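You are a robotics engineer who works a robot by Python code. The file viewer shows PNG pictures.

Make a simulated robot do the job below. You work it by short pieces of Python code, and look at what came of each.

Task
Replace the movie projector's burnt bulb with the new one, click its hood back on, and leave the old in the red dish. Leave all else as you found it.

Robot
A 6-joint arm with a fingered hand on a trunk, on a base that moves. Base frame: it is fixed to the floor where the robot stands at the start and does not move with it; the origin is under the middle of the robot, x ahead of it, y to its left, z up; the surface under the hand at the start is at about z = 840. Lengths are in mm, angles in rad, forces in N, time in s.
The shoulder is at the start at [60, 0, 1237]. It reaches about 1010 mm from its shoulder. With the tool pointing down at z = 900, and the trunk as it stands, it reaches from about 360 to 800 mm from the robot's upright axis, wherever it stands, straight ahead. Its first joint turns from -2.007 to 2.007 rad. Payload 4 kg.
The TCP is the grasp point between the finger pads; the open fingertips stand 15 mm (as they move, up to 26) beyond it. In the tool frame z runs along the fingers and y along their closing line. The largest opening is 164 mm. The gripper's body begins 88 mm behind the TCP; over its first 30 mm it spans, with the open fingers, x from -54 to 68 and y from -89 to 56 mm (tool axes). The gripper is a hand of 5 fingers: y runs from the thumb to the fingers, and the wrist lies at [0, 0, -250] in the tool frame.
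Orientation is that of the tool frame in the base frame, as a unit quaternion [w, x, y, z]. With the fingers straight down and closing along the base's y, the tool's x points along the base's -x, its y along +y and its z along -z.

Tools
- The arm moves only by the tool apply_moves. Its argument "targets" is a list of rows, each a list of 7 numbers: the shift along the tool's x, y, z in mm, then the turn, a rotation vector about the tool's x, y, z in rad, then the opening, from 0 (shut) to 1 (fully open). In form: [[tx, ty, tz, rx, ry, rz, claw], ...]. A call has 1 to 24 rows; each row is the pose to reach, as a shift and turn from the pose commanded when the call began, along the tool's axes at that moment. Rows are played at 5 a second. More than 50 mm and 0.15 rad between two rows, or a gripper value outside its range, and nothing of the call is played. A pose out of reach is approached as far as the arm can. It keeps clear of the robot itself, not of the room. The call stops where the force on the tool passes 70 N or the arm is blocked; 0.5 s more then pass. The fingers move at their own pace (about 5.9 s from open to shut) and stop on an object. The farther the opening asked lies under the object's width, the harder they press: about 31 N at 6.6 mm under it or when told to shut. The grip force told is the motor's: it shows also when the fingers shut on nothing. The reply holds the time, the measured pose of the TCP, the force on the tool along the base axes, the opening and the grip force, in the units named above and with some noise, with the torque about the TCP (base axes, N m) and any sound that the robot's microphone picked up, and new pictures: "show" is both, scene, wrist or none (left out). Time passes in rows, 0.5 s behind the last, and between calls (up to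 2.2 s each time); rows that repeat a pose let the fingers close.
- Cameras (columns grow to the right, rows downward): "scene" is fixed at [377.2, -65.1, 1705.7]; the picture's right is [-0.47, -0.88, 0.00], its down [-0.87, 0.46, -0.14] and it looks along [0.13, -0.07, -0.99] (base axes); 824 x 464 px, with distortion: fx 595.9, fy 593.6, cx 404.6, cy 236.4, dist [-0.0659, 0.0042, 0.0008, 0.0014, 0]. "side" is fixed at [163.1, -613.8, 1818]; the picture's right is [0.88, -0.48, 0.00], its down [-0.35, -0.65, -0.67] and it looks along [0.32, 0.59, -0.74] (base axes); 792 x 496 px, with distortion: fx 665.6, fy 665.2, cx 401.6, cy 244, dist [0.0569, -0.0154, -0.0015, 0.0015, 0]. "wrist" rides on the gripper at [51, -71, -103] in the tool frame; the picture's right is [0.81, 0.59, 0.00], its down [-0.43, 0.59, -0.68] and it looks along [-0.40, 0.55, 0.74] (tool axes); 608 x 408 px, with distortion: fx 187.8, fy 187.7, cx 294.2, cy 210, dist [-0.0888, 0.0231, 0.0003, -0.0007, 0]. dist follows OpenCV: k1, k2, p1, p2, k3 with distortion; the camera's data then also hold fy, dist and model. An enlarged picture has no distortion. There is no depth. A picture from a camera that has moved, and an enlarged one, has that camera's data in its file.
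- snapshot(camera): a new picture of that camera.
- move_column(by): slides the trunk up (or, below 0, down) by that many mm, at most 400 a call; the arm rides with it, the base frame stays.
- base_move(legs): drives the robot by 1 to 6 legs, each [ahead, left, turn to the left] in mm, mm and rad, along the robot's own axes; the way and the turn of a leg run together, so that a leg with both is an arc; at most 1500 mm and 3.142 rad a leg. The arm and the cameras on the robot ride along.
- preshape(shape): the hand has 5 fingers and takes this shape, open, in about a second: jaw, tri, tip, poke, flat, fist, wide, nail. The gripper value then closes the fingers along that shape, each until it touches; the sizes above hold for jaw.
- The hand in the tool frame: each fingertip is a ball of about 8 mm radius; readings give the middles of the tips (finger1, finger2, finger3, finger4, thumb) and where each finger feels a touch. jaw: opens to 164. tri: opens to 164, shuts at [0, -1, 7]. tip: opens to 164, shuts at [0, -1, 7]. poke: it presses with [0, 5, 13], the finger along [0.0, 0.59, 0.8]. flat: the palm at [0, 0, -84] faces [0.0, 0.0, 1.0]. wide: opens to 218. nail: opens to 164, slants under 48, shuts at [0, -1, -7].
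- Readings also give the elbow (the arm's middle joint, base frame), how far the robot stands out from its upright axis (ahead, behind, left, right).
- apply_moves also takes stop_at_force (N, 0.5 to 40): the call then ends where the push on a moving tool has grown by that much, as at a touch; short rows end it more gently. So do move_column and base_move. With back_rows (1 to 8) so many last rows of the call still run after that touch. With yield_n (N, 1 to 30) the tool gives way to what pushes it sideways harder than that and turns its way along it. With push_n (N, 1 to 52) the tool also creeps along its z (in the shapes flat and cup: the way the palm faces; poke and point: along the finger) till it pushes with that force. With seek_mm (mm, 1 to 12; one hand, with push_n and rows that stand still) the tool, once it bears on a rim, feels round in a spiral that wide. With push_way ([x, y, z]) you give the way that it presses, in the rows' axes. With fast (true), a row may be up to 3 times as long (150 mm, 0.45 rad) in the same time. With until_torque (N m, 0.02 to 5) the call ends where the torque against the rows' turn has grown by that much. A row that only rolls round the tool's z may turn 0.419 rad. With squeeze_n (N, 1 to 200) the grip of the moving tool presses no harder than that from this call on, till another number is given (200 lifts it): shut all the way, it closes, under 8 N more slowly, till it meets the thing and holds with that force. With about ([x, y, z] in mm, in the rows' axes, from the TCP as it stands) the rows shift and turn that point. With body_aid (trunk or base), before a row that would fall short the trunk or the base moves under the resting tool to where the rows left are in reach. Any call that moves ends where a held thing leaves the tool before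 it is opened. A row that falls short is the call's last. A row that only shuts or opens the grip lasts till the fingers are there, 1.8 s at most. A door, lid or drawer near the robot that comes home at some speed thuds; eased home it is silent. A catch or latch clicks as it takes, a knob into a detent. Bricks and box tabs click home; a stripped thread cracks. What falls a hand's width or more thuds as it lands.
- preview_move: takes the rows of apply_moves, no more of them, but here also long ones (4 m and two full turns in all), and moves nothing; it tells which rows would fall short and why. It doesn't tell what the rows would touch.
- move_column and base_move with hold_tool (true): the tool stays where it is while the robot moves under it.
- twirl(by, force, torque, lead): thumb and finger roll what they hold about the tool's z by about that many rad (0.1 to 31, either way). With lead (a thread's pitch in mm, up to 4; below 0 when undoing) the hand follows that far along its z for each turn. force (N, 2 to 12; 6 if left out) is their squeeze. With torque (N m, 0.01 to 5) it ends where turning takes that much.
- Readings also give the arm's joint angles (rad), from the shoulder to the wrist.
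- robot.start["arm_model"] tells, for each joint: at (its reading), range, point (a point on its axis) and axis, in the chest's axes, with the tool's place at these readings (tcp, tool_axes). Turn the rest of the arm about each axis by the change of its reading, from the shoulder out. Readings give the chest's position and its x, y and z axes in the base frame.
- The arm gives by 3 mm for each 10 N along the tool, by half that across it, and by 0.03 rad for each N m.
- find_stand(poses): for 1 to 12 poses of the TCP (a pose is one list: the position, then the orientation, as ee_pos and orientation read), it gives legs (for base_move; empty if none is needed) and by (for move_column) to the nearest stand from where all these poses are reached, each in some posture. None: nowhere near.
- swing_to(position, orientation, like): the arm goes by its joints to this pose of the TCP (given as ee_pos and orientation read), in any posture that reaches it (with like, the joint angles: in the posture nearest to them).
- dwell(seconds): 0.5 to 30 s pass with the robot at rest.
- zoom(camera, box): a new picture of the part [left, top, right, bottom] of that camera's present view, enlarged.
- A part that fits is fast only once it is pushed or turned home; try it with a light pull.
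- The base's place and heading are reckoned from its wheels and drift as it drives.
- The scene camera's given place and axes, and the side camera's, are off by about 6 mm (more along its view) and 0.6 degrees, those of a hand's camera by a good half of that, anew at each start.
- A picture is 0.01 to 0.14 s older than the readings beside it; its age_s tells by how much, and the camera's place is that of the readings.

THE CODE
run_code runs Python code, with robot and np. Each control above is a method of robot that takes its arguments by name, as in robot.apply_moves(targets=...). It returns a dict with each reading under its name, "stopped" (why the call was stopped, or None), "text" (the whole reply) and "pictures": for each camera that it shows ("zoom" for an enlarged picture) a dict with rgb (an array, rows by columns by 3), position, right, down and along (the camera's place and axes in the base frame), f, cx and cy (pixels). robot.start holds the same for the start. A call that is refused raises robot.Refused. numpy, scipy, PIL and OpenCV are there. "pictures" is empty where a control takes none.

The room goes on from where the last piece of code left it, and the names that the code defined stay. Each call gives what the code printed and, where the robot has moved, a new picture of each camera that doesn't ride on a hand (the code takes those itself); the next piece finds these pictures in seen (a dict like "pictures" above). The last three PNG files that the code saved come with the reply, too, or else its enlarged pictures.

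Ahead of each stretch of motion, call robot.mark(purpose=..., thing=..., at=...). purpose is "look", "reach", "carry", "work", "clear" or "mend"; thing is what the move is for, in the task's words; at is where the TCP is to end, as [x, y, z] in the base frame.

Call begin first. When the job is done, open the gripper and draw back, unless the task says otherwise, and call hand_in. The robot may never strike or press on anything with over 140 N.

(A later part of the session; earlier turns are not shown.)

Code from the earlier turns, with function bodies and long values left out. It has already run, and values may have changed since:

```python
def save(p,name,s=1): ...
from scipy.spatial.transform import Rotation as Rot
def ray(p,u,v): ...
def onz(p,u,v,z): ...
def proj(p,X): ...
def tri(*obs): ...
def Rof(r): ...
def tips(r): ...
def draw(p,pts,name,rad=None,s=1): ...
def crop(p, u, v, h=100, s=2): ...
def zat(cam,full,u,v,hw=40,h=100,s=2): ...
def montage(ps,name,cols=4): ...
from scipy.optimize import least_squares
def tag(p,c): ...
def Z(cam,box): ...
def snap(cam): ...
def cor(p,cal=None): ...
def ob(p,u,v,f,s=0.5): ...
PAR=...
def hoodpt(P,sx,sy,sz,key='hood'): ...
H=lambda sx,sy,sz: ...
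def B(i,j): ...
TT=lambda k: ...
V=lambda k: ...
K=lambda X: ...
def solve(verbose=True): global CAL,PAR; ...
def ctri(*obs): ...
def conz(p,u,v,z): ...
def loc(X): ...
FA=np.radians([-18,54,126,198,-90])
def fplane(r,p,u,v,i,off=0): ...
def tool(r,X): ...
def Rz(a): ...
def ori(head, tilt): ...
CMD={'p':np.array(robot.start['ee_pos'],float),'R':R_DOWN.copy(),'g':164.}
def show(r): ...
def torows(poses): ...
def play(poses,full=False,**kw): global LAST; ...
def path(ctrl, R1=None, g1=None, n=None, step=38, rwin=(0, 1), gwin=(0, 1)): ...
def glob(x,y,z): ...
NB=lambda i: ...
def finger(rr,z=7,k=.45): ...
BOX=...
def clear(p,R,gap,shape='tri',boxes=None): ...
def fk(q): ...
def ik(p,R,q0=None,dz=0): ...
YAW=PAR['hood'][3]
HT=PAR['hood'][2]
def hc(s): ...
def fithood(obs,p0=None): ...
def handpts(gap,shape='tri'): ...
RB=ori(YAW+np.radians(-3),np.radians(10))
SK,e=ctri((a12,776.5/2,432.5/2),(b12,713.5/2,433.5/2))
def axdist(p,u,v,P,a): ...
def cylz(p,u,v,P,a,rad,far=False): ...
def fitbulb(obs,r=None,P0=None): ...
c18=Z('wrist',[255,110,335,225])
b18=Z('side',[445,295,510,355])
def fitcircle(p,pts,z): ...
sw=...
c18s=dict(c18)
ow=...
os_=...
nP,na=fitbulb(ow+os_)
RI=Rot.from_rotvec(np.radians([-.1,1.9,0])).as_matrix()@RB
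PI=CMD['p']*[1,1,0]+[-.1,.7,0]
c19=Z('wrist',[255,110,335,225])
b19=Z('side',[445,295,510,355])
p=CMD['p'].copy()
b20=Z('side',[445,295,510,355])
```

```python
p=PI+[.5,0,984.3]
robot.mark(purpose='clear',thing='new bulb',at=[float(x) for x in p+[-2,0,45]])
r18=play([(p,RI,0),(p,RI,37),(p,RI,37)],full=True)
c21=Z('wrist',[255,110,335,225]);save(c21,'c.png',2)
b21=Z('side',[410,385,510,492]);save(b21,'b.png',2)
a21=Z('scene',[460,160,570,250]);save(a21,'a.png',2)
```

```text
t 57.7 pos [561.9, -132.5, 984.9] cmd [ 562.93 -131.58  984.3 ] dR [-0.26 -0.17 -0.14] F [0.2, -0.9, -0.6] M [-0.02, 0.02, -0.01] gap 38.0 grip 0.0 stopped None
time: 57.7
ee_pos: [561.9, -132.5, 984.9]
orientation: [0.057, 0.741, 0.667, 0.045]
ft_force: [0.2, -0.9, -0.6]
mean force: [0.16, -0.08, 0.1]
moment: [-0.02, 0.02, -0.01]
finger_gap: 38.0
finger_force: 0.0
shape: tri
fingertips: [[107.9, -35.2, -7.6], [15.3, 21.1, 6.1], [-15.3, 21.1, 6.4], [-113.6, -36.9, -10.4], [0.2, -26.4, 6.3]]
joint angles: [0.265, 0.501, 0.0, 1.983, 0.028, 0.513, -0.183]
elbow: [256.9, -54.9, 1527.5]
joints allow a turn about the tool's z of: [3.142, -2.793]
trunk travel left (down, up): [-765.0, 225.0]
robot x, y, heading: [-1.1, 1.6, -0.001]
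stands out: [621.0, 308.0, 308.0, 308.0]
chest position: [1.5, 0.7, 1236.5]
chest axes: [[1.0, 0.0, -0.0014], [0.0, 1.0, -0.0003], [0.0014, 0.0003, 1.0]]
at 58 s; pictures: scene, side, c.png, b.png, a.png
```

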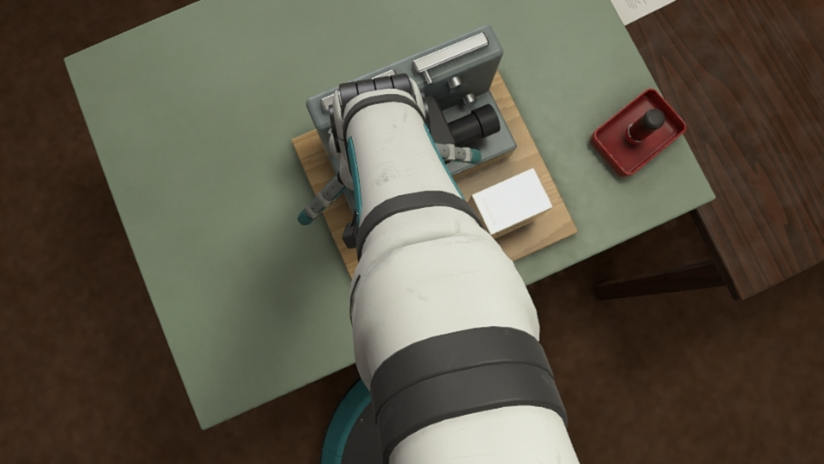

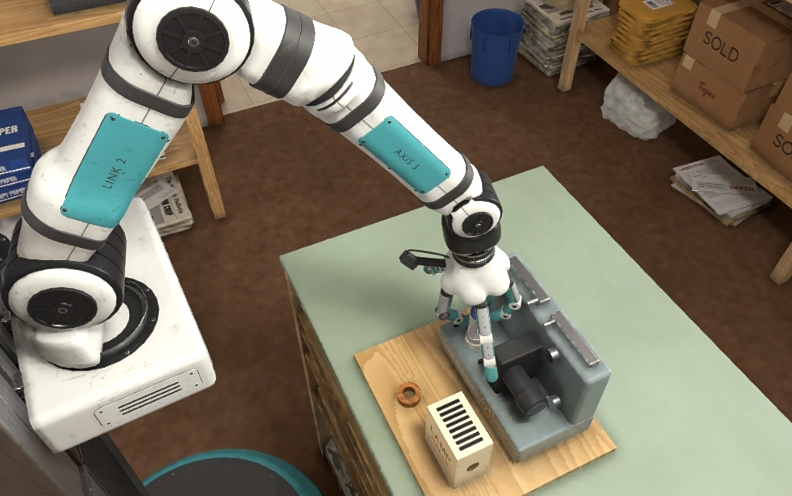

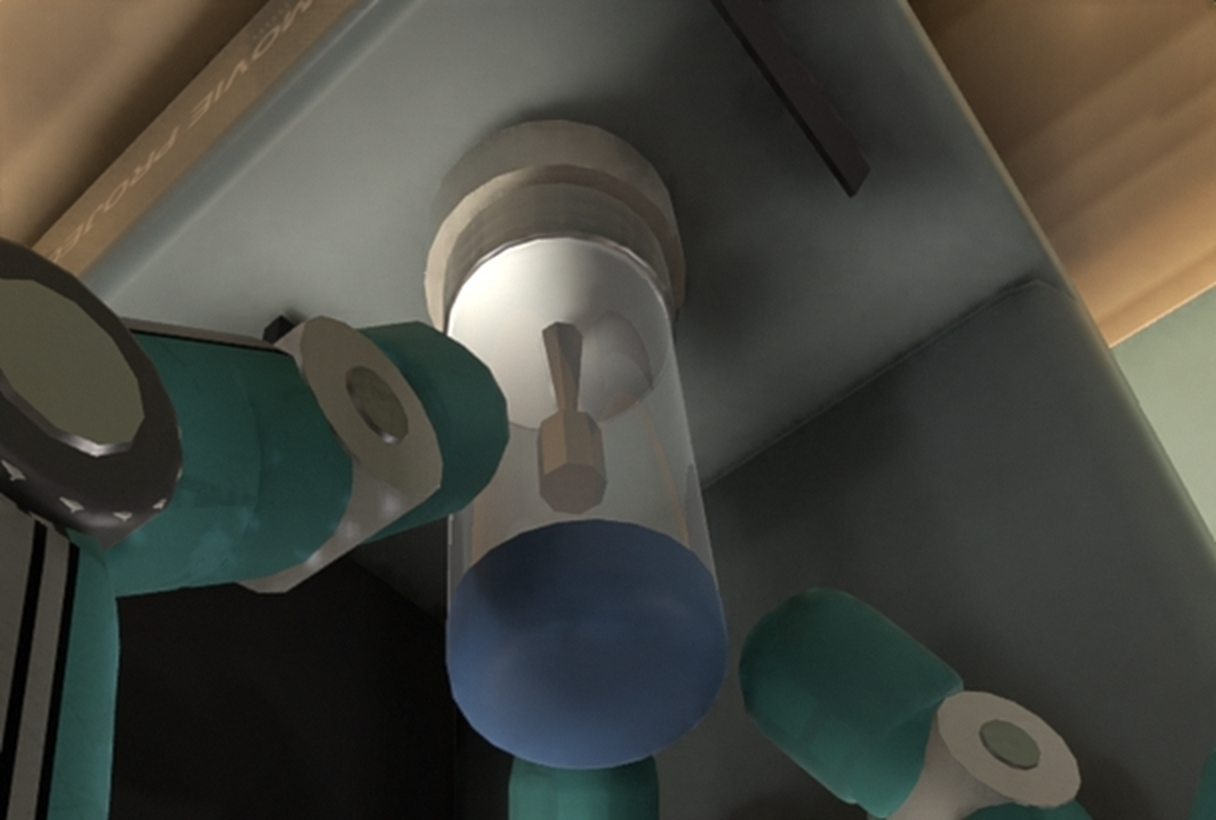

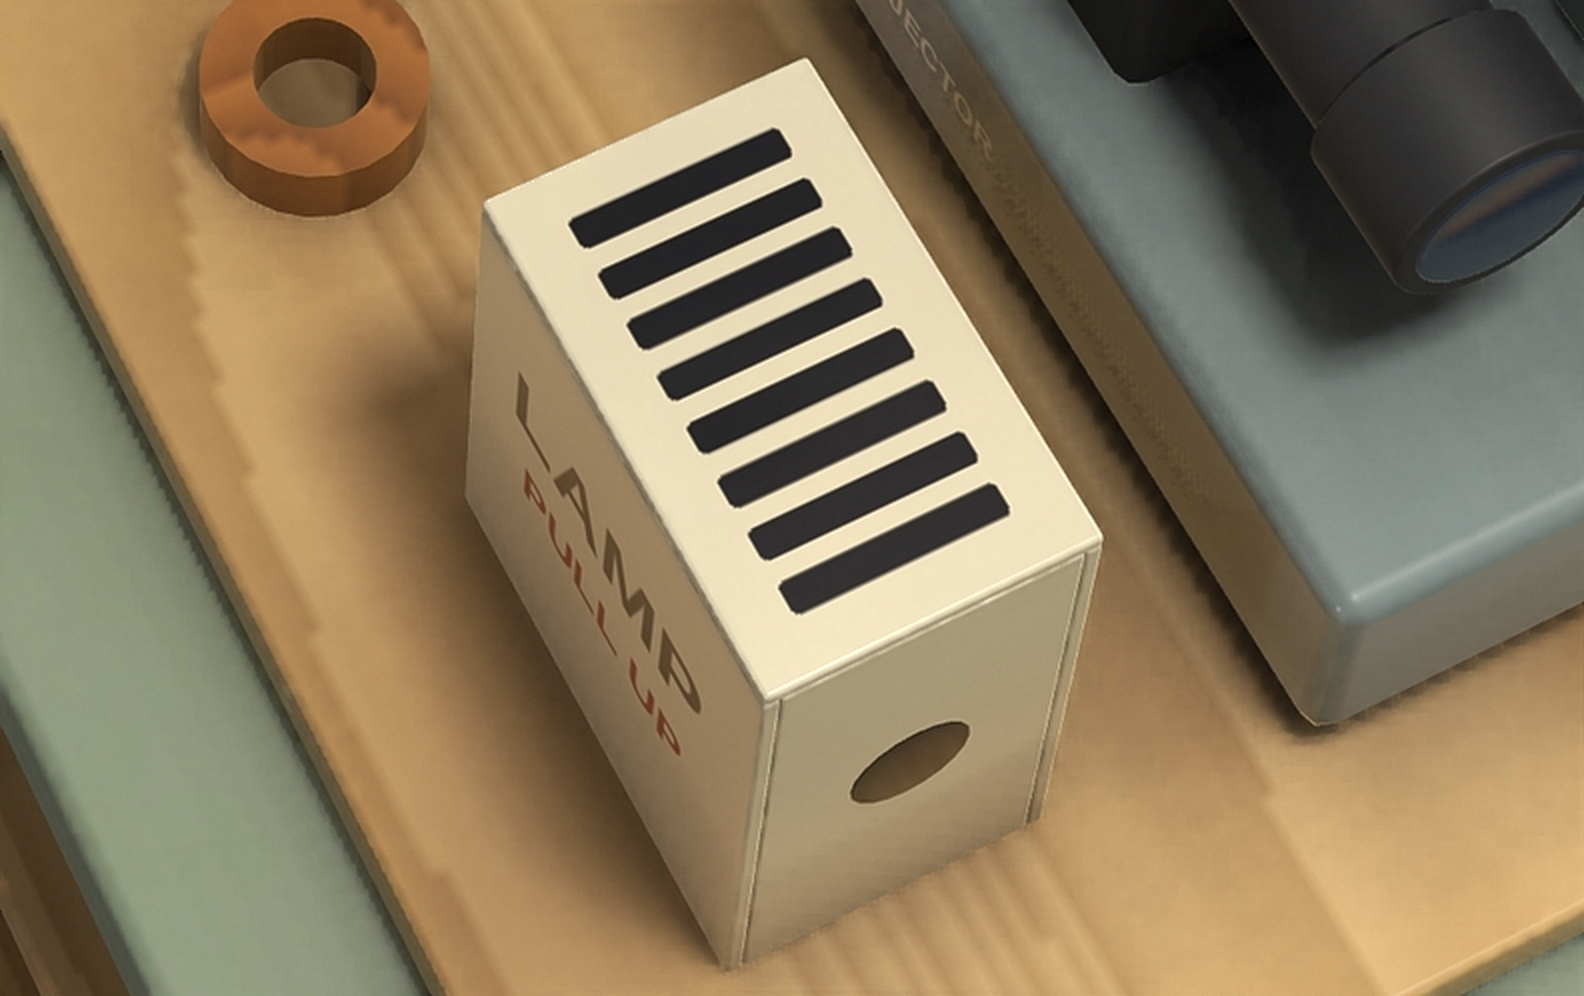

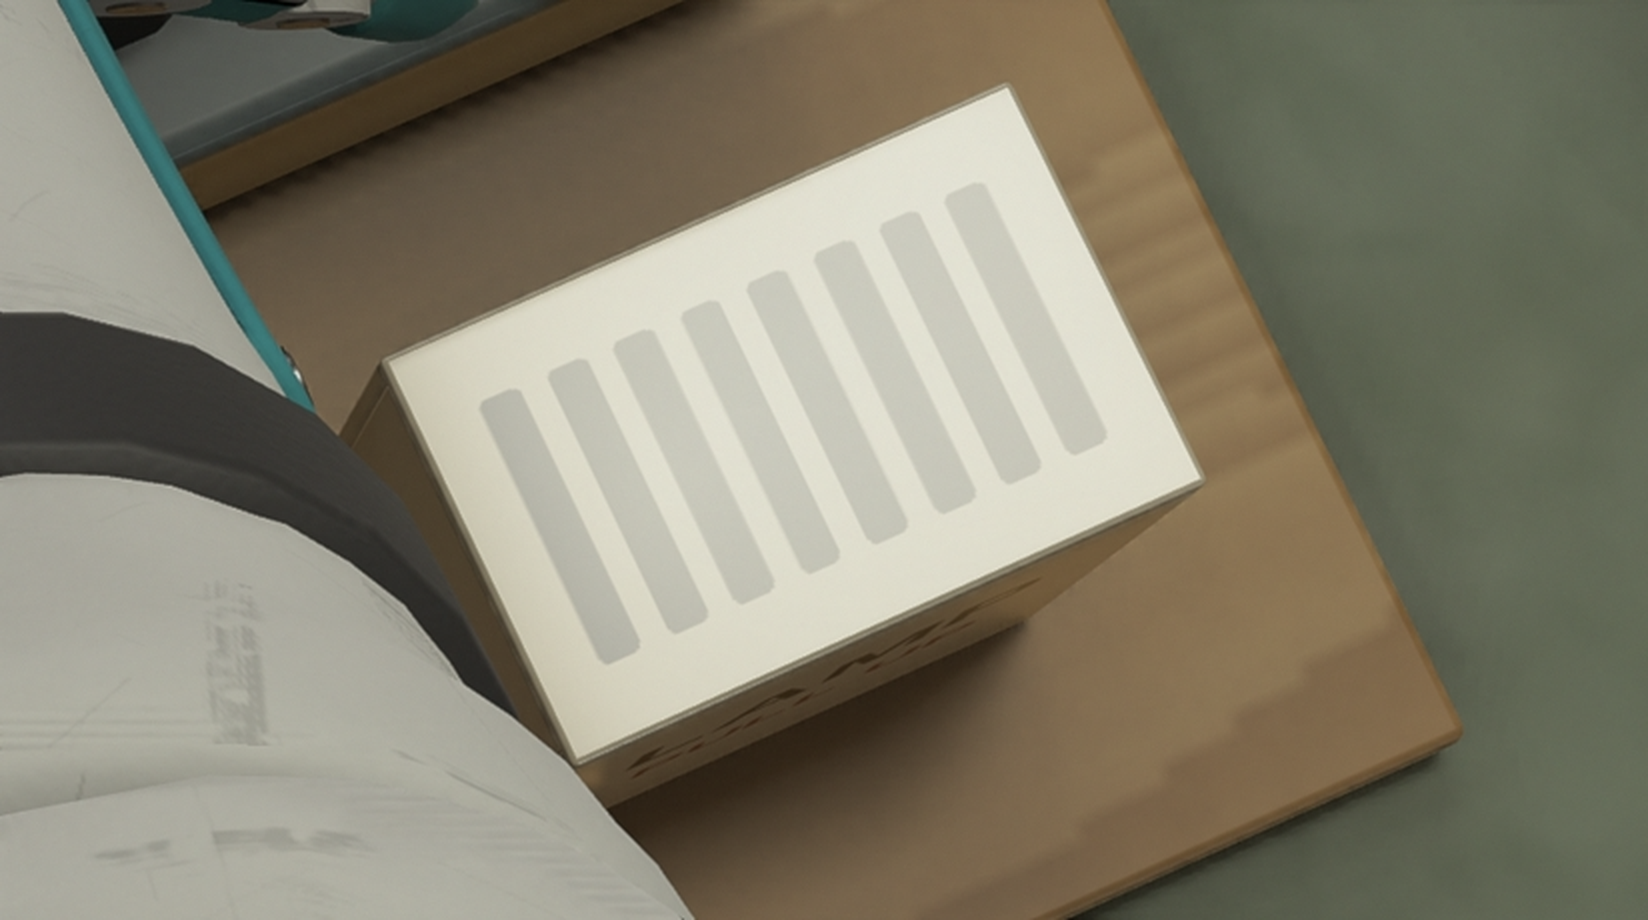

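```python
print('model clearance now (no touch felt)',clear(np.array(r18['ee_pos']),Rof(r18),36.5))
o=[(a21,u/2,v/2,s) for u,v,s in [(384,359,(1,1,0)),(1010,81,(1,-1,0)),(1206,484,(-1,-1,0)),(576,768,(-1,1,0))]]+[(b21,u/2,v/2,s) for u,v,s in [(484,202,(-1,1,0)),(807,56,(1,1,0)),(1103,540,(1,-1,0)),(766,699,(-1,-1,0)),(726,971,(-1,-1,1)),(1041,821,(1,-1,1)),(464,498,(-1,1,1))]]
hp,hR=fithood(o,[445,-263,950])
for tl in (17,19,21):
    th=np.radians(tl);R=ori(YAW,th);rr=72.4/np.cos(th)/1.809
    for dx in (0,3):
        p=glob(36.2+dx,2,HT-11)-R@np.array([0,.809*rr,7])
        print(tl,dx,'gap',round(2*rr-16,1),loc(p),'shut',clear(p,R,2*rr-16-2.5*dx,'held'),'open',clear(p,R,2*rr-16+5))
```

```text
model clearance now (no touch felt) {'body': (-0.1, 1, 11), 'arm': (12.6, 1, 11), 'pin': (3.5, 2, 11)}
top [ 444.74 -265.29  952.89] [-111.67 -138.55  952.89] bottom [-111.91 -138.69  854.02] rot deg [-0.08  0.14  0.15] res [0.1 0.1 0.5 0.5 0.2 0.4 0.4 0.2 0.3 0.5 0.4]
17 0 gap 67.7 [  1.78   2.   988.22] shut {'body': (-0.5, 2, 23), 'arm': (12.4, 2, 11), 'pin': (0.9, 2, 14), 'gate': (-5.0, 3, 35)} open {'body': (-2.1, 1, 23), 'arm': (11.3, 1, 18), 'pin': (-0.2, 2, 14), 'gate': (9.4, 3, 32)}
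17 3 gap 67.7 [  4.78   2.   988.22] shut {'body': (-1.4, 1, 17), 'arm': (10.5, 2, 11), 'pin': (0.6, 2, 11), 'gate': (-8.0, 3, 35)} open {'body': (-5.1, 1, 23), 'arm': (8.3, 1, 18), 'pin': (-1.4, 2, 14), 'gate': (6.9, 3, 32)}
19 0 gap 68.7 [  1.54   2.   986.9 ] shut {'body': (0.2, 1, 23), 'arm': (13.9, 2, 18), 'pin': (1.9, 2, 14), 'gate': (-5.3, 3, 35)} open {'body': (-1.3, 1, 23), 'arm': (12.7, 2, 18), 'pin': (0.8, 2, 14), 'gate': (9.0, 3, 31)}
19 3 gap 68.7 [  4.54   2.   986.9 ] shut {'body': (-0.5, 1, 23), 'arm': (12.4, 2, 11), 'pin': (1.5, 2, 11), 'gate': (-8.3, 3, 35)} open {'body': (-4.3, 1, 23), 'arm': (9.7, 2, 18), 'pin': (-0.9, 2, 14), 'gate': (6.3, 3, 31)}
21 0 gap 69.7 [  1.31   2.   985.53] shut {'body': (1.0, 2, 23), 'pin': (3.2, 2, 14), 'gate': (-5.5, 3, 35)} open {'body': (-0.5, 1, 23), 'arm': (14.0, 2, 19), 'pin': (2.0, 2, 15), 'gate': (8.8, 3, 30)}
21 3 gap 69.7 [  4.31   2.   985.53] shut {'body': (0.2, 1, 23), 'arm': (14.1, 1, 17), 'pin': (2.6, 2, 11), 'gate': (-8.5, 3, 35)} open {'body': (-3.5, 1, 23), 'arm': (11.1, 2, 18), 'pin': (-0.0, 2, 15), 'gate': (6.0, 3, 30)}
at 58 s; pictures: none, as the robot has not moved
```

```python
def ori2(head,tilt,roll): return Rz(head)@Rot.from_rotvec([-roll,0,0]).as_matrix()@ori(0,tilt)
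def hoodgrip(top,head,tl,rl,d3=9.5,dx=0,dy=0):
    th=np.radians(tl);R=ori2(head,th,np.radians(rl));rr=72.4/np.cos(th)/1.809
    zc=d3+.588*rr*np.sin(np.radians(rl))
    return np.array(top)+Rz(head)@np.array([36.2+dx,dy,-zc])-R@np.array([0,.809*rr,7]),R,2*rr-16
for rl in (18,21,24):
  for tl in (20,):
    p,R,g=hoodgrip(glob(0,0,HT),YAW,tl,rl,dx=3,dy=3)
    print(rl,loc(p),'seat',clear(p,R,g-7.5,'held'),'\n   pressed',clear(p-[0,0,3],R,g-7.5,'held'))
    p2,R2,g2=hoodgrip(hp,YAW,25,rl,dy=3)
    for dz in (0,-100,-150):
        q=ik(p+[0,0,100],R,dz=dz);qs=ik(p,R,q,dz=dz);q1=ik(p2+[0,0,160],R,q,dz=dz);q2=ik(p2+[0,0,80],R2,q1,dz=dz);q3=ik(p2,R2,q2,dz=dz)
        print('  dz',dz,'seat',qs[4:6],'above seat',q[4:6],'above board',q1[4:6],q2[4:6],'board',q3)
```

```text
18 [  4.43   1.39 980.24] seat {'body': (-0.1, 2, 23), 'arm': (13.3, 2, 18), 'gate': (-0.9, 3, 35)} 
   pressed {'body': (-0.1, 2, 23), 'arm': (13.4, 2, 17), 'gate': (-3.9, 3, 35)}
  dz 0 seat [-1.11  0.3 ] above seat [-0.64  0.46] above board [-0.33  0.28] [ 0.33 -0.08] board [ 0.59  0.51 -0.    2.39  0.09 -0.29 -0.7 ]
  dz -100 seat [-0.64  0.46] above seat [-0.44  0.67] above board [-0.17  0.56] [-0.11  0.23] board [ 0.59  0.2   0.    2.43  1.02 -0.03 -1.63]
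  dz -150 seat [-0.52  0.56] above seat [-0.38  0.79] above board [-0.14  0.7 ] [-0.07  0.37] board [ 0.59  0.06  0.    2.41 -0.19  0.14 -0.43]
21 [  4.43   1.13 979.09] seat {'body': (-0.1, 2, 23), 'arm': (13.3, 2, 18), 'gate': (2.6, 3, 35)} 
   pressed {'body': (-0.1, 2, 23), 'arm': (13.4, 2, 11), 'gate': (-0.4, 3, 35)}
  dz 0 seat [-1.22  0.35] above seat [-0.77  0.48] above board [-0.58  0.27] [ 0.58 -0.14] board [ 0.56  0.52 -0.    2.4   0.23 -0.35 -0.83]
  dz -100 seat [-0.77  0.48] above seat [-0.53  0.68] above board [-0.29  0.53] [-0.41  0.2 ] board [ 0.56  0.2  -0.    2.44  0.9  -0.1  -1.51]
  dz -150 seat [-0.63  0.58] above seat [-0.47  0.79] above board [-0.24  0.67] [-0.24  0.34] board [ 0.56  0.06 -0.    2.43 -0.72  0.12  0.1 ]
24 [  4.43   0.88 977.98] seat {'body': (-0.1, 2, 23), 'arm': (13.3, 2, 18), 'gate': (6.1, 3, 35)} 
   pressed {'body': (-0.1, 2, 23), 'arm': (13.4, 2, 11), 'gate': (3.1, 3, 35)}
  dz 0 seat [-1.31  0.4 ] above seat [-0.88  0.51] above board [-0.83  0.27] [-2.47  0.21] board [ 0.53  0.53 -0.    2.41 -2.8   0.41  2.21]
  dz -100 seat [-0.88  0.51] above seat [-0.63  0.7 ] above board [-0.41  0.52] [-0.77  0.19] board [ 0.53  0.21 -0.    2.46 -2.26  0.17  1.65]
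  dz -150 seat [-0.73  0.6 ] above seat [-0.55  0.8 ] above board [-0.34  0.64] [-0.44  0.32] board [ 0.53  0.07 -0.    2.45 -1.25  0.14  0.63]
at 58 s; pictures: none, as the robot has not moved
```

```python
HY=YAW+np.radians(.15)
PH,RG,gg=hoodgrip(hp,HY,24,23,d3=9,dy=0);print(PH,gg)
hl=loc(hp);HB2={'hood':(hl+[-28.3,-44.3,-99],hl+[28.3,44.3,0]),'ring':(loc(PAR['ring'])+[-20,-20,-14],loc(PAR['ring'])+[20,20,0]),'board':([-200,-240,840],[130,100,854]),'deck':([-40,-193,860],[95,58,903.5])}
print(clear(PH,RG,82,boxes={**BOX,**HB2}),clear(PH,RG,gg,'held',boxes={**BOX,**HB2}))
print(ik(PH,RG,[.5,0,0,2.4,-.5,.3,0],dz=-190))
p0=CMD['p'].copy()
ps=path([p0+[-.5,0,30],p0+[-3,0,75],PH+[25,25,140],PH+[0,0,85]],RG,82,n=16,rwin=(.25,1),gwin=(.35,.95))
NBX={'bulb':([-15,-15,903],[15,15,991])}
for p,R,g in ps: print(p.round(0),round(g),clear(p,R,g,boxes={**BOX,**HB2,**NBX}),ik(p,R)[4:6])
print(robot.preview_move(targets=torows(ps))['text'])
```

```text
[ 445.56 -268.47  926.45] 71.61931073945583
{'ring': (1.8, 0, 35), 'hood': (2.7, 1, 19)} {'board': (14.9, 0, 35), 'hood': (-0.2, 1, 18)}
[ 0.54 -0.03 -0.    2.41 -0.54  0.24 -0.09]
[ 563. -132.  987.] 37 {'body': (-0.6, 1, 11), 'arm': (11.4, 1, 11), 'bulb': (-2.1, 2, 35), 'pin': (3.1, 2, 11)} [0.03 0.53]
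[ 563. -132.  995.] 37 {'body': (2.6, 1, 15), 'arm': (11.6, 1, 11), 'bulb': (-2.2, 2, 35), 'pin': (3.5, 2, 11)} [0.03 0.54]
[ 562. -132. 1009.] 37 {'body': (6.5, 1, 19), 'bulb': (5.2, 4, 35), 'pin': (9.4, 2, 15)} [0.03 0.57]
[ 562. -132. 1028.] 37 {'body': (13.2, 1, 23)} [0.03 0.61]
[ 557. -136. 1047.] 37 {} [0.02 0.64]
[ 545. -150. 1057.] 39 {} [-0.    0.63]
[ 532. -167. 1061.] 44 {} [-0.04  0.59]
[ 518. -184. 1063.] 48 {} [-0.09  0.53]
[ 505. -201. 1063.] 53 {} [-0.15  0.46]
[ 491. -217. 1060.] 58 {} [-0.22  0.39]
[ 478. -233. 1054.] 62 {} [-0.32  0.3 ]
[ 466. -247. 1043.] 67 {} [-0.52  0.21]
[ 456. -258. 1031.] 72 {} [-1.02  0.13]
[ 450. -264. 1020.] 76 {} [-1.81  0.12]
[ 447. -267. 1014.] 81 {} [ 0.94 -0.15]
[ 446. -268. 1011.] 82 {} [ 0.84 -0.16]
every row is in reach
fingertips at the last pose, as now bent (base frame): [[415.0, -171.0, 961.0], [467.0, -255.0, 1007.0], [466.0, -282.0, 1019.0], [402.0, -373.0, 1050.0], [423.0, -274.0, 996.0]]
at 58 s; pictures: scene, side
```

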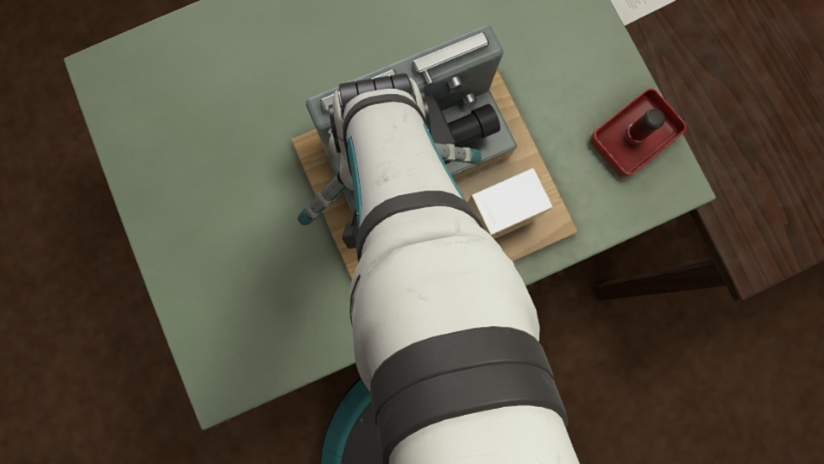

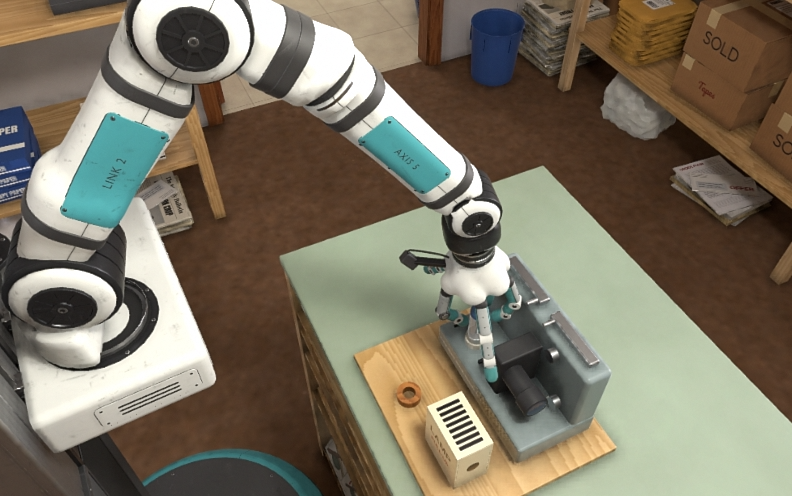

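```python
PH,RG,gg=hoodgrip(hp,HY,24,23,d3=9,dy=-2)
ps=path([p0+[-.3,0,32],p0+[-3,0,85],PH+[0,0,155]],RG,82,n=14,rwin=(.28,1),gwin=(.35,.95))
for p,R,g in ps[2:]: print(p.round(0),round(g),clear(p,R,g,boxes={**BOX,**HB2,**NBX}),ik(p,R)[4:6])
robot.mark(purpose='reach',thing='hood',at=[float(x) for x in PH])
r19=play(ps,full=True)
b22=Z('side',[440,280,540,380]);a22=Z('scene',[335,130,435,215]);save(a22,'a.png');save(b22,'b.png')
r=robot.move_column(by=-100,hold_tool=True);print(r['text']);LAST=r
if not r['stopped']:
    r=robot.move_column(by=-90);print(r['text']);LAST=r;CMD['p']=CMD['p']-[0,0,90];show(r)
```

```text
[ 562. -132. 1015.] 37 {'body': (8.0, 1, 21), 'bulb': (9.2, 4, 35), 'pin': (11.5, 2, 17)} [0.03 0.58]
[ 562. -132. 1037.] 37 {} [0.03 0.63]
[ 553. -141. 1055.] 38 {} [0.02 0.65]
[ 539. -158. 1063.] 43 {} [-0.02  0.62]
[ 524. -175. 1068.] 48 {} [-0.08  0.56]
[ 509. -193. 1072.] 54 {} [-0.14  0.5 ]
[ 494. -211. 1075.] 59 {} [-0.22  0.43]
[ 479. -230. 1077.] 64 {} [-0.31  0.35]
[ 465. -247. 1079.] 70 {} [-0.42  0.28]
[ 454. -260. 1080.] 75 {} [-0.61  0.21]
[ 448. -268. 1081.] 80 {} [-0.8   0.17]
[ 445. -270. 1081.] 82 {} [-0.88  0.16]
t 61.0 pos [444.5, -271.2, 1080.3] cmd [ 445.46 -270.47 1081.45] dR [ 0.23 -0.08 -0.09] F [0.3, 0.6, -0.2] M [0.0, 0.0, -0.01] gap 82.1 grip 0.1 stopped None
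time: 61.0
ee_pos: [444.5, -271.2, 1080.3]
orientation: [0.281, 0.666, 0.69, 0.001]
ft_force: [0.3, 0.6, -0.2]
moment: [0.0, 0.0, -0.01]
finger_gap: 82.1
finger_force: 0.1
shape: tri
fingertips: [[112.3, -35.5, -11.6], [28.3, 38.9, 5.8], [-28.6, 38.3, 6.0], [-113.6, -36.9, -10.4], [0.3, -49.8, 6.1]]
joint angles: [0.552, 0.056, 0.0, 2.426, -0.857, 0.152, 0.229]
elbow: [109.3, -29.9, 1589.6]
joints allow a turn about the tool's z of: [2.793, -3.316]
trunk travel left (down, up): [-765.0, 225.0]
robot x, y, heading: [-1.1, 1.6, -0.001]
stands out: [503.0, 308.0, 308.0, 386.0]
chest position: [1.8, 1.1, 1236.8]
chest axes: [[1.0, 0.0, -0.0005], [0.0, 1.0, -0.0003], [0.0005, 0.0003, 1.0]]
time: 63.0
ee_pos: [445.6, -272.0, 1079.8]
orientation: [0.281, 0.666, 0.691, 0.0]
ft_force: [0.2, -0.8, 0.2]
moment: [-0.02, -0.02, 0.0]
finger_gap: 82.7
finger_force: 0.1
shape: tri
fingertips: [[112.3, -35.5, -11.6], [29.2, 40.4, 6.3], [-28.6, 38.3, 6.0], [-113.6, -36.9, -10.4], [0.3, -49.8, 6.1]]
joint angles: [0.553, -0.15, 0.0, 2.34, -0.293, 0.407, -0.353]
elbow: [50.3, 8.0, 1492.5]
trunk travel left (down, up): [-665.0, 325.0]
robot x, y, heading: [-1.1, 1.6, -0.001]
stands out: [503.0, 308.0, 308.0, 387.0]
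chest position: [0.3, 0.4, 1140.2]
chest axes: [[1.0, 0.0, -0.0004], [0.0, 1.0, -0.0003], [0.0004, 0.0003, 1.0]]
time: 64.7
ee_pos: [445.0, -271.2, 991.1]
orientation: [0.281, 0.666, 0.691, 0.0]
ft_force: [-0.6, -0.2, -1.0]
moment: [0.01, -0.03, -0.01]
finger_gap: 82.7
finger_force: 0.0
shape: tri
fingertips: [[112.3, -35.5, -11.6], [29.2, 40.4, 6.3], [-28.6, 38.3, 6.0], [-113.6, -36.9, -10.4], [0.3, -49.8, 6.1]]
joint angles: [0.553, -0.155, 0.0, 2.335, -0.288, 0.417, -0.356]
elbow: [43.4, 5.2, 1399.9]
trunk travel left (down, up): [-575.0, 415.0]
robot x, y, heading: [-1.1, 1.6, -0.001]
stands out: [503.0, 308.0, 308.0, 386.0]
chest position: [1.1, 0.2, 1045.7]
chest axes: [[1.0, 0.0, -0.0003], [0.0, 1.0, -0.0004], [0.0003, 0.0004, 1.0]]
t 64.7 pos [445.0, -271.2, 991.1] cmd [ 445.46 -270.47  991.45] dR [ 0.15  0.03 -0.04] F [-0.6, -0.2, -1.0] M [0.01, -0.03, -0.01] gap 82.7 grip 0.0 stopped None
at 65 s; pictures: scene, side, a.png, b.png
```

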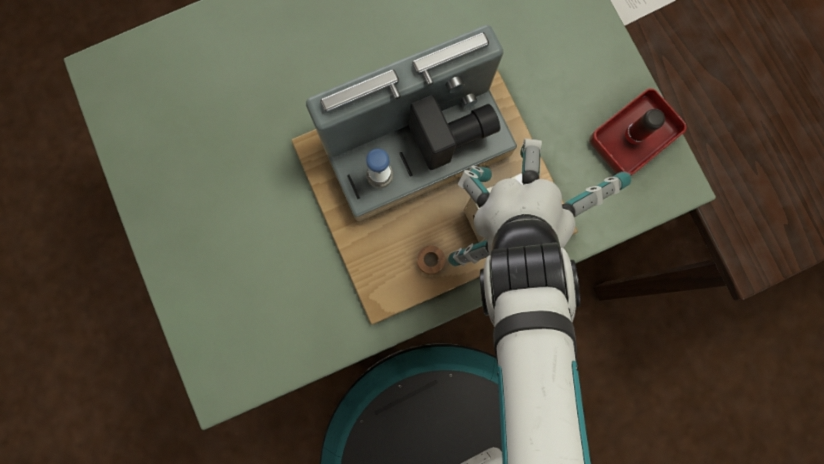

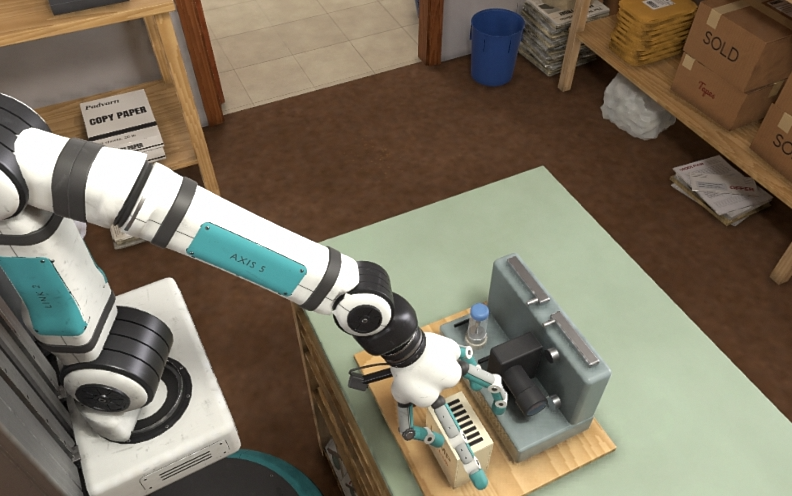

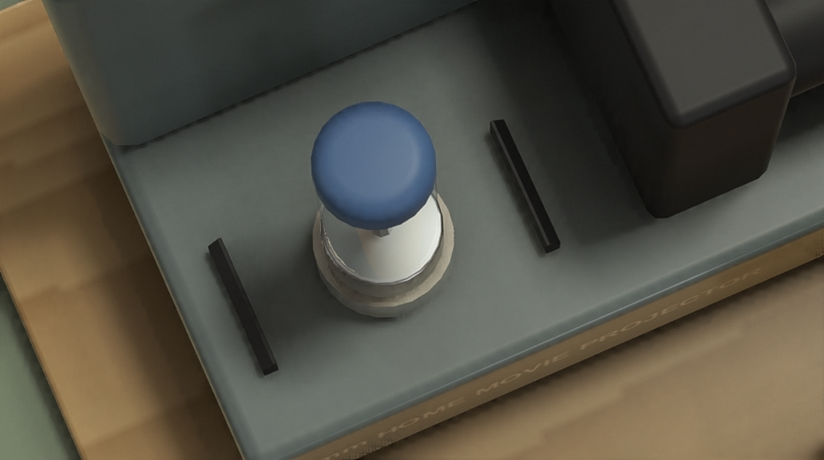

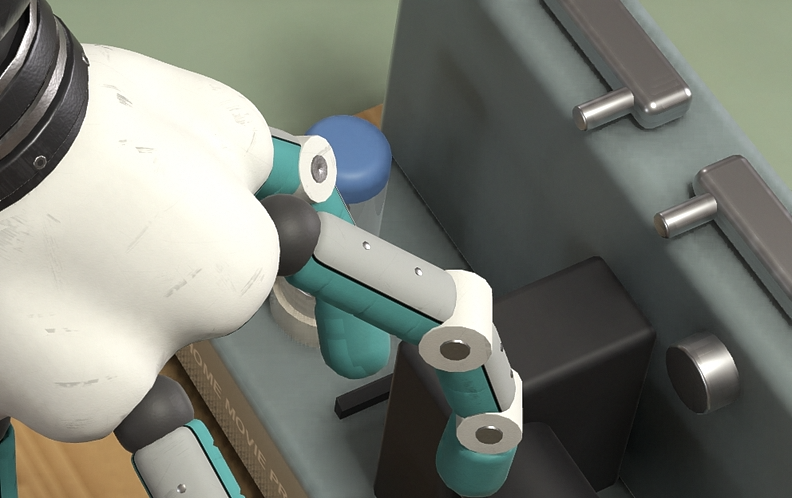

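```python
PHc=PH+[.8,0,.5]
r=play(path([PHc+[-.3,0,30],PHc],None,79,n=7,gwin=(.7,1)),full=True)
r20=play([(PHc+[.5,0,0],RG,73),(PHc+[1,0,0],RG,0)],squeeze_n=25,full=True)
c23=Z('wrist',[150,40,430,300]);save(c23,'c.png',2)
b23=Z('side',[390,370,520,492]);save(b23,'b.png',2)
```

```text
t 66.6 pos [447.1, -270.5, 925.7] cmd [ 446.26 -270.47  926.95] dR [ 0.15  0.03 -0.04] F [0.0, -0.4, -0.4] M [-0.01, 0.0, 0.0] gap 79.5 grip 0.0 stopped None
time: 66.6
ee_pos: [447.1, -270.5, 925.7]
orientation: [0.281, 0.666, 0.691, 0.0]
ft_force: [0.0, -0.4, -0.4]
moment: [-0.01, 0.0, 0.0]
finger_gap: 79.5
finger_force: 0.0
shape: tri
fingertips: [[114.3, -36.8, -11.7], [28.1, 37.6, 6.9], [-27.5, 39.5, 7.1], [-113.6, -36.9, -10.4], [-0.2, -47.6, 5.7]]
joint angles: [0.55, -0.026, 0.0, 2.4, -0.513, 0.239, -0.117]
elbow: [84.7, -12.3, 1401.7]
joints allow a turn about the tool's z of: [3.142, -2.967]
trunk travel left (down, up): [-575.0, 415.0]
robot x, y, heading: [-1.1, 1.6, -0.001]
stands out: [504.0, 308.0, 308.0, 386.0]
chest position: [1.2, 0.1, 1045.7]
chest axes: [[1.0, 0.0, -0.0005], [0.0, 1.0, -0.0003], [0.0005, 0.0003, 1.0]]
t 67.9 pos [447.1, -270.5, 925.7] cmd [ 447.26 -270.47  926.95] dR [ 0.15  0.03 -0.04] F [0.3, 0.0, -0.3] M [0.03, 0.06, 0.01] gap 66.2 grip 25.1 stopped None
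time: 67.9
ee_pos: [447.1, -270.5, 925.7]
orientation: [0.281, 0.666, 0.691, 0.0]
ft_force: [0.3, 0.0, -0.3]
moment: [0.03, 0.06, 0.01]
finger_gap: 66.2
finger_force: 25.1
shape: tri
fingertips: [[102.5, -32.8, -3.0], [18.4, 29.6, 4.7], [-18.8, 31.3, 5.3], [-101.3, -33.3, -0.9], [-0.2, -40.1, 4.4]]
touch: [-, [19.1, 24.9, 2.8], [-18.4, 25.9, 2.8], -, [-0.1, -35.6, 6.5]]
joint angles: [0.55, -0.026, 0.0, 2.4, -0.513, 0.239, -0.119]
elbow: [84.7, -12.3, 1401.7]
joints allow a turn about the tool's z of: [3.142, -2.967]
trunk travel left (down, up): [-575.0, 415.0]
robot x, y, heading: [-1.1, 1.6, -0.001]
stands out: [497.0, 308.0, 308.0, 379.0]
chest position: [1.2, 0.1, 1045.7]
chest axes: [[1.0, 0.0, -0.0005], [0.0, 1.0, -0.0003], [0.0005, 0.0003, 1.0]]
at 68 s; pictures: scene, side, c.png, b.png
```

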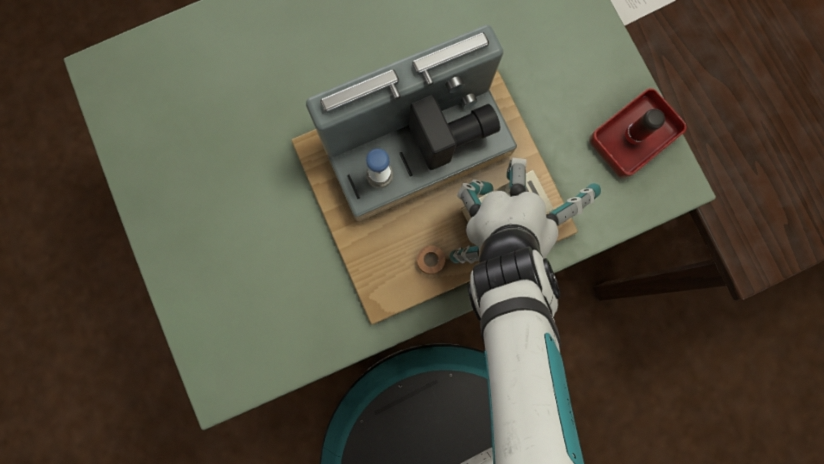

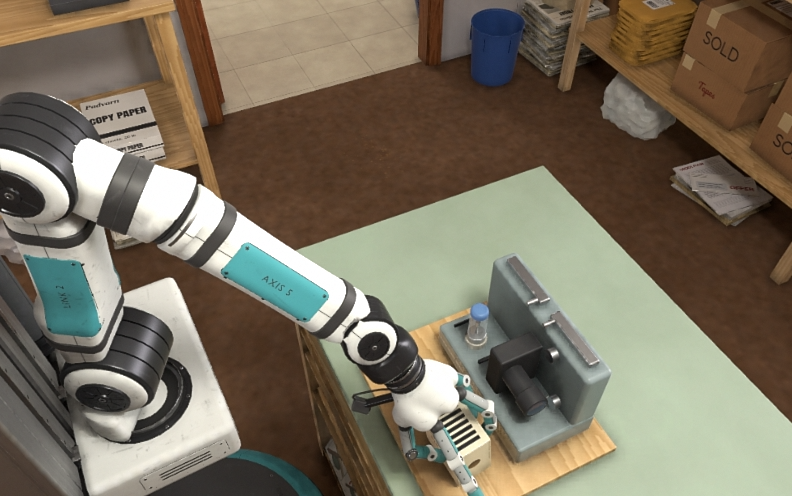

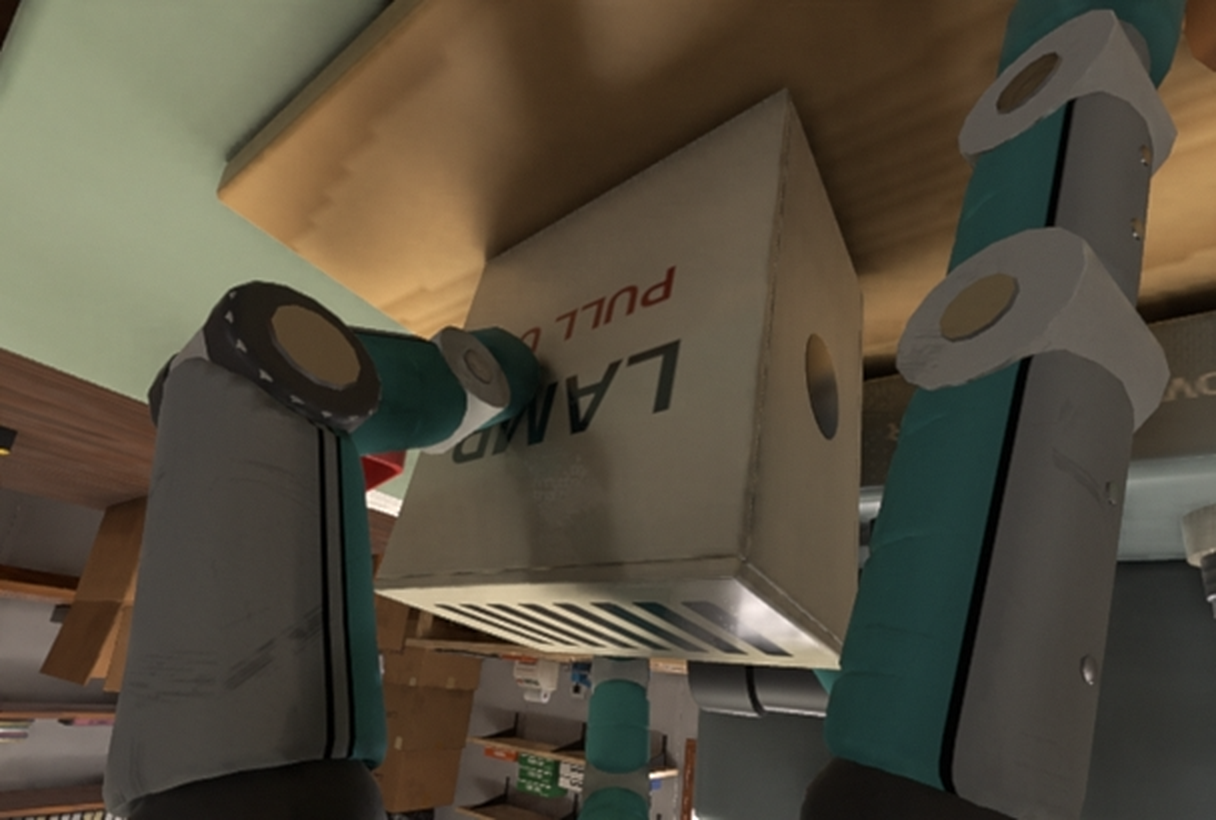

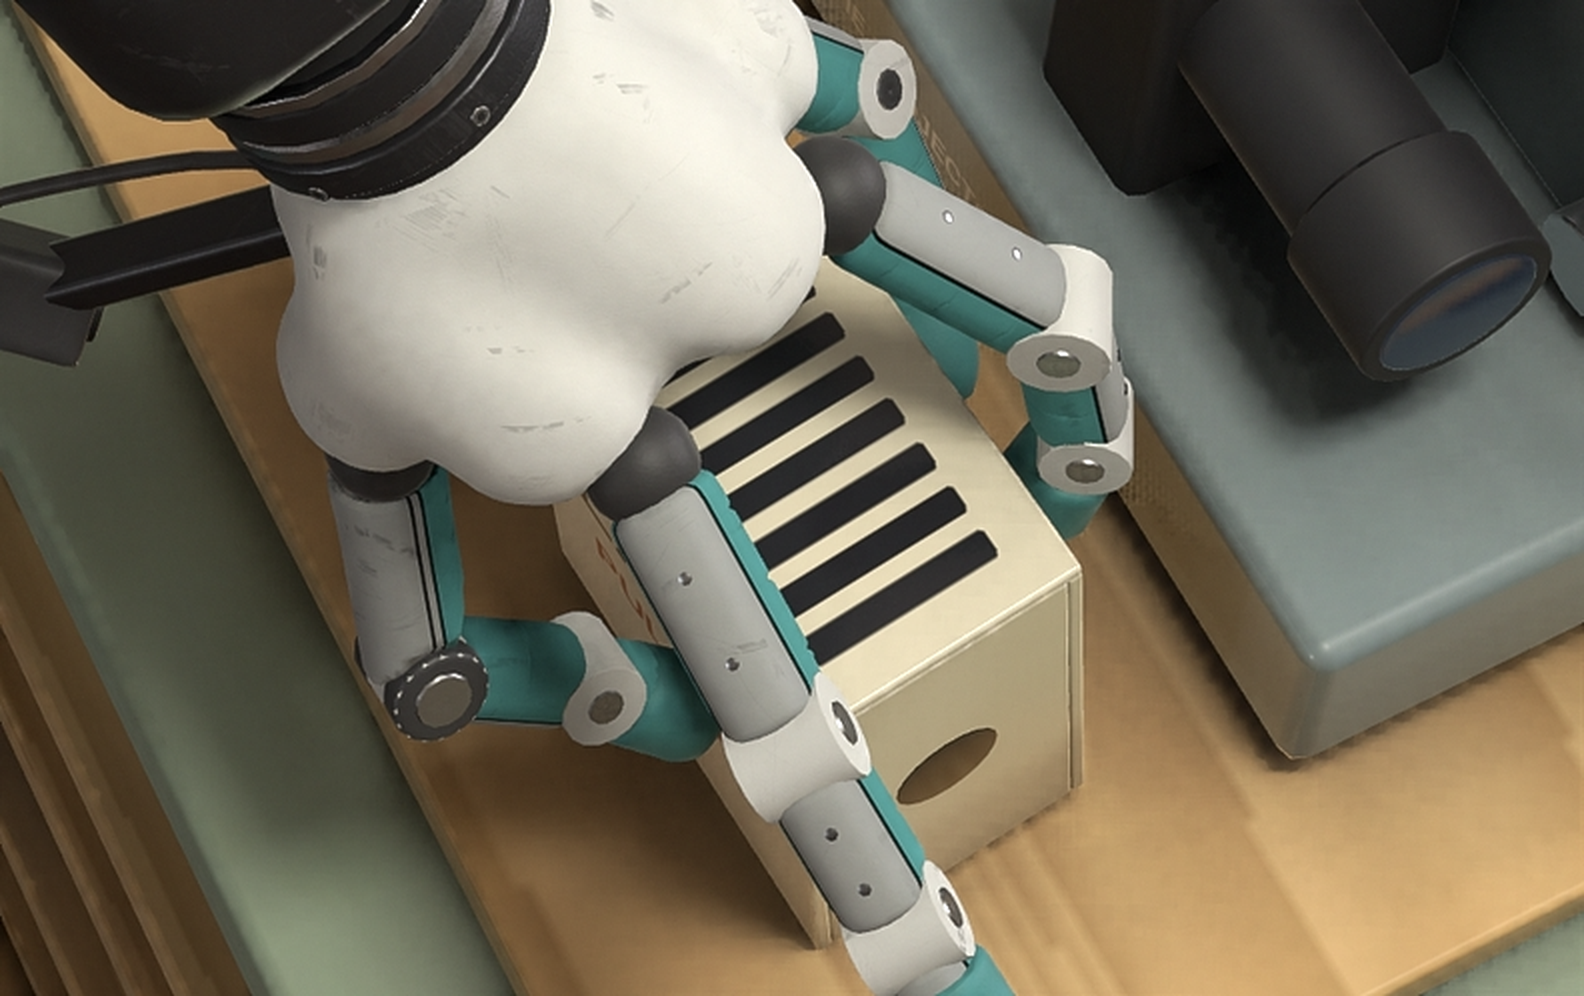

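```python
o23=[(c23,u/2,v/2,s) for u,v,s in [(787,86,(-1,1,1)),(486,260,(-1,-1,1)),(862,289,(1,1,1)),(742,569,(-1,1,0)),(374,591,(-1,-1,0))]]
fithood(o23)
hp2,hR2=fithood(o23+[(b23,1082/2,570/2,(1,-1,0)),(b23,1082/2,786/2,(1,-1,1)),(b23,817/2,951/2,(-1,-1,1))])
def seatpose(hp_,hR_,r):
    D=Rz(YAW)@hR_.T
    return glob(0,0,HT)+D@(np.array(r['ee_pos'])-hp_),D@Rof(r)
p,R=seatpose(hp2,hR2,r20);print(loc(p),Rz(-YAW)@R)
def clear2(p,R,ft,boxes=None,dr=0):
    res={}
    for i,a in enumerate(FA):
        F=finger(np.hypot(*ft[i][:2])+(dr if i not in(0,3) else 0),ft[i][2]);P=[];Rr=[]
        for j in range(3):
            for t in np.linspace(0,1,12):
                q=F[j]*(1-t)+F[j+1]*t;P.append([q[0]*np.cos(a),q[0]*np.sin(a),q[1]]);Rr.append([10,9,8][j])
        W=(np.array(P)@R.T+p-glob(0,0,0))@Rz(YAW)
        for k,(lo,hi) in (boxes or BOX).items():
            d=np.maximum(np.array(lo)-W,W-np.array(hi));sd=np.linalg.norm(np.maximum(d,0),axis=1)+np.minimum(d.max(1),0)-Rr
            j=sd.argmin()
            if sd[j]<12: res[k,i]=(round(float(sd[j]),1),int(j))
    return res
print(clear2(p,R,r20['fingertips']))
```

```text
top [ 439.33 -264.08  954.42] [-117.14 -137.61  954.42] bottom [-106.03 -136.83  856.17] rot deg [ 0.23 -6.46  3.84] res [0.6 0.5 0.6 0.2 0.6]
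top [ 439.11 -263.71  954.67] [-117.37 -137.25  954.67] bottom [-106.01 -136.53  856.45] rot deg [ 0.19 -6.61  4.08] res [0.6 0.5 0.8 0.2 0.5 0.2 0.3 0.6]
[  4.46  -6.93 972.74] [[ 0.02  0.96  0.28]
 [ 0.92  0.09 -0.38]
 [-0.39  0.27 -0.88]]
{('body', 1): (-3.7, 11), ('body', 2): (-1.0, 15), ('arm', 2): (10.1, 11), ('gate', 3): (11.4, 35)}
at 68 s; pictures: none, as the robot has not moved
```

```python
a23=Z('scene',[450,150,560,225]);b24=Z('side',[440,365,510,435])
def joints(r,i):
    ft=r['fingertips'][i];a=FA[i];F=finger(np.hypot(*ft[:2]),ft[2])
    return np.array([[q[0]*np.cos(a),q[0]*np.sin(a),q[1]] for q in F])@Rof(r).T+r['ee_pos']
J=np.r_[joints(r20,1),joints(r20,2)]
draw(cor(a23),J,'a.png',9,2);draw(cor(b24),J,'b.png',9,2)
print((J-hp2)@hR2)
```

```text
[[ 14.86  54.75  47.98]
 [ 43.98  48.64   5.34]
 [ 41.31  28.02 -21.56]
 [ 33.22  12.76 -34.37]
 [ 13.87   6.1   68.74]
 [ 42.86 -21.58  35.61]
 [ 41.16 -27.11   2.11]
 [ 33.89 -25.91 -18.09]]
at 68 s; pictures: a.png, b.png
```

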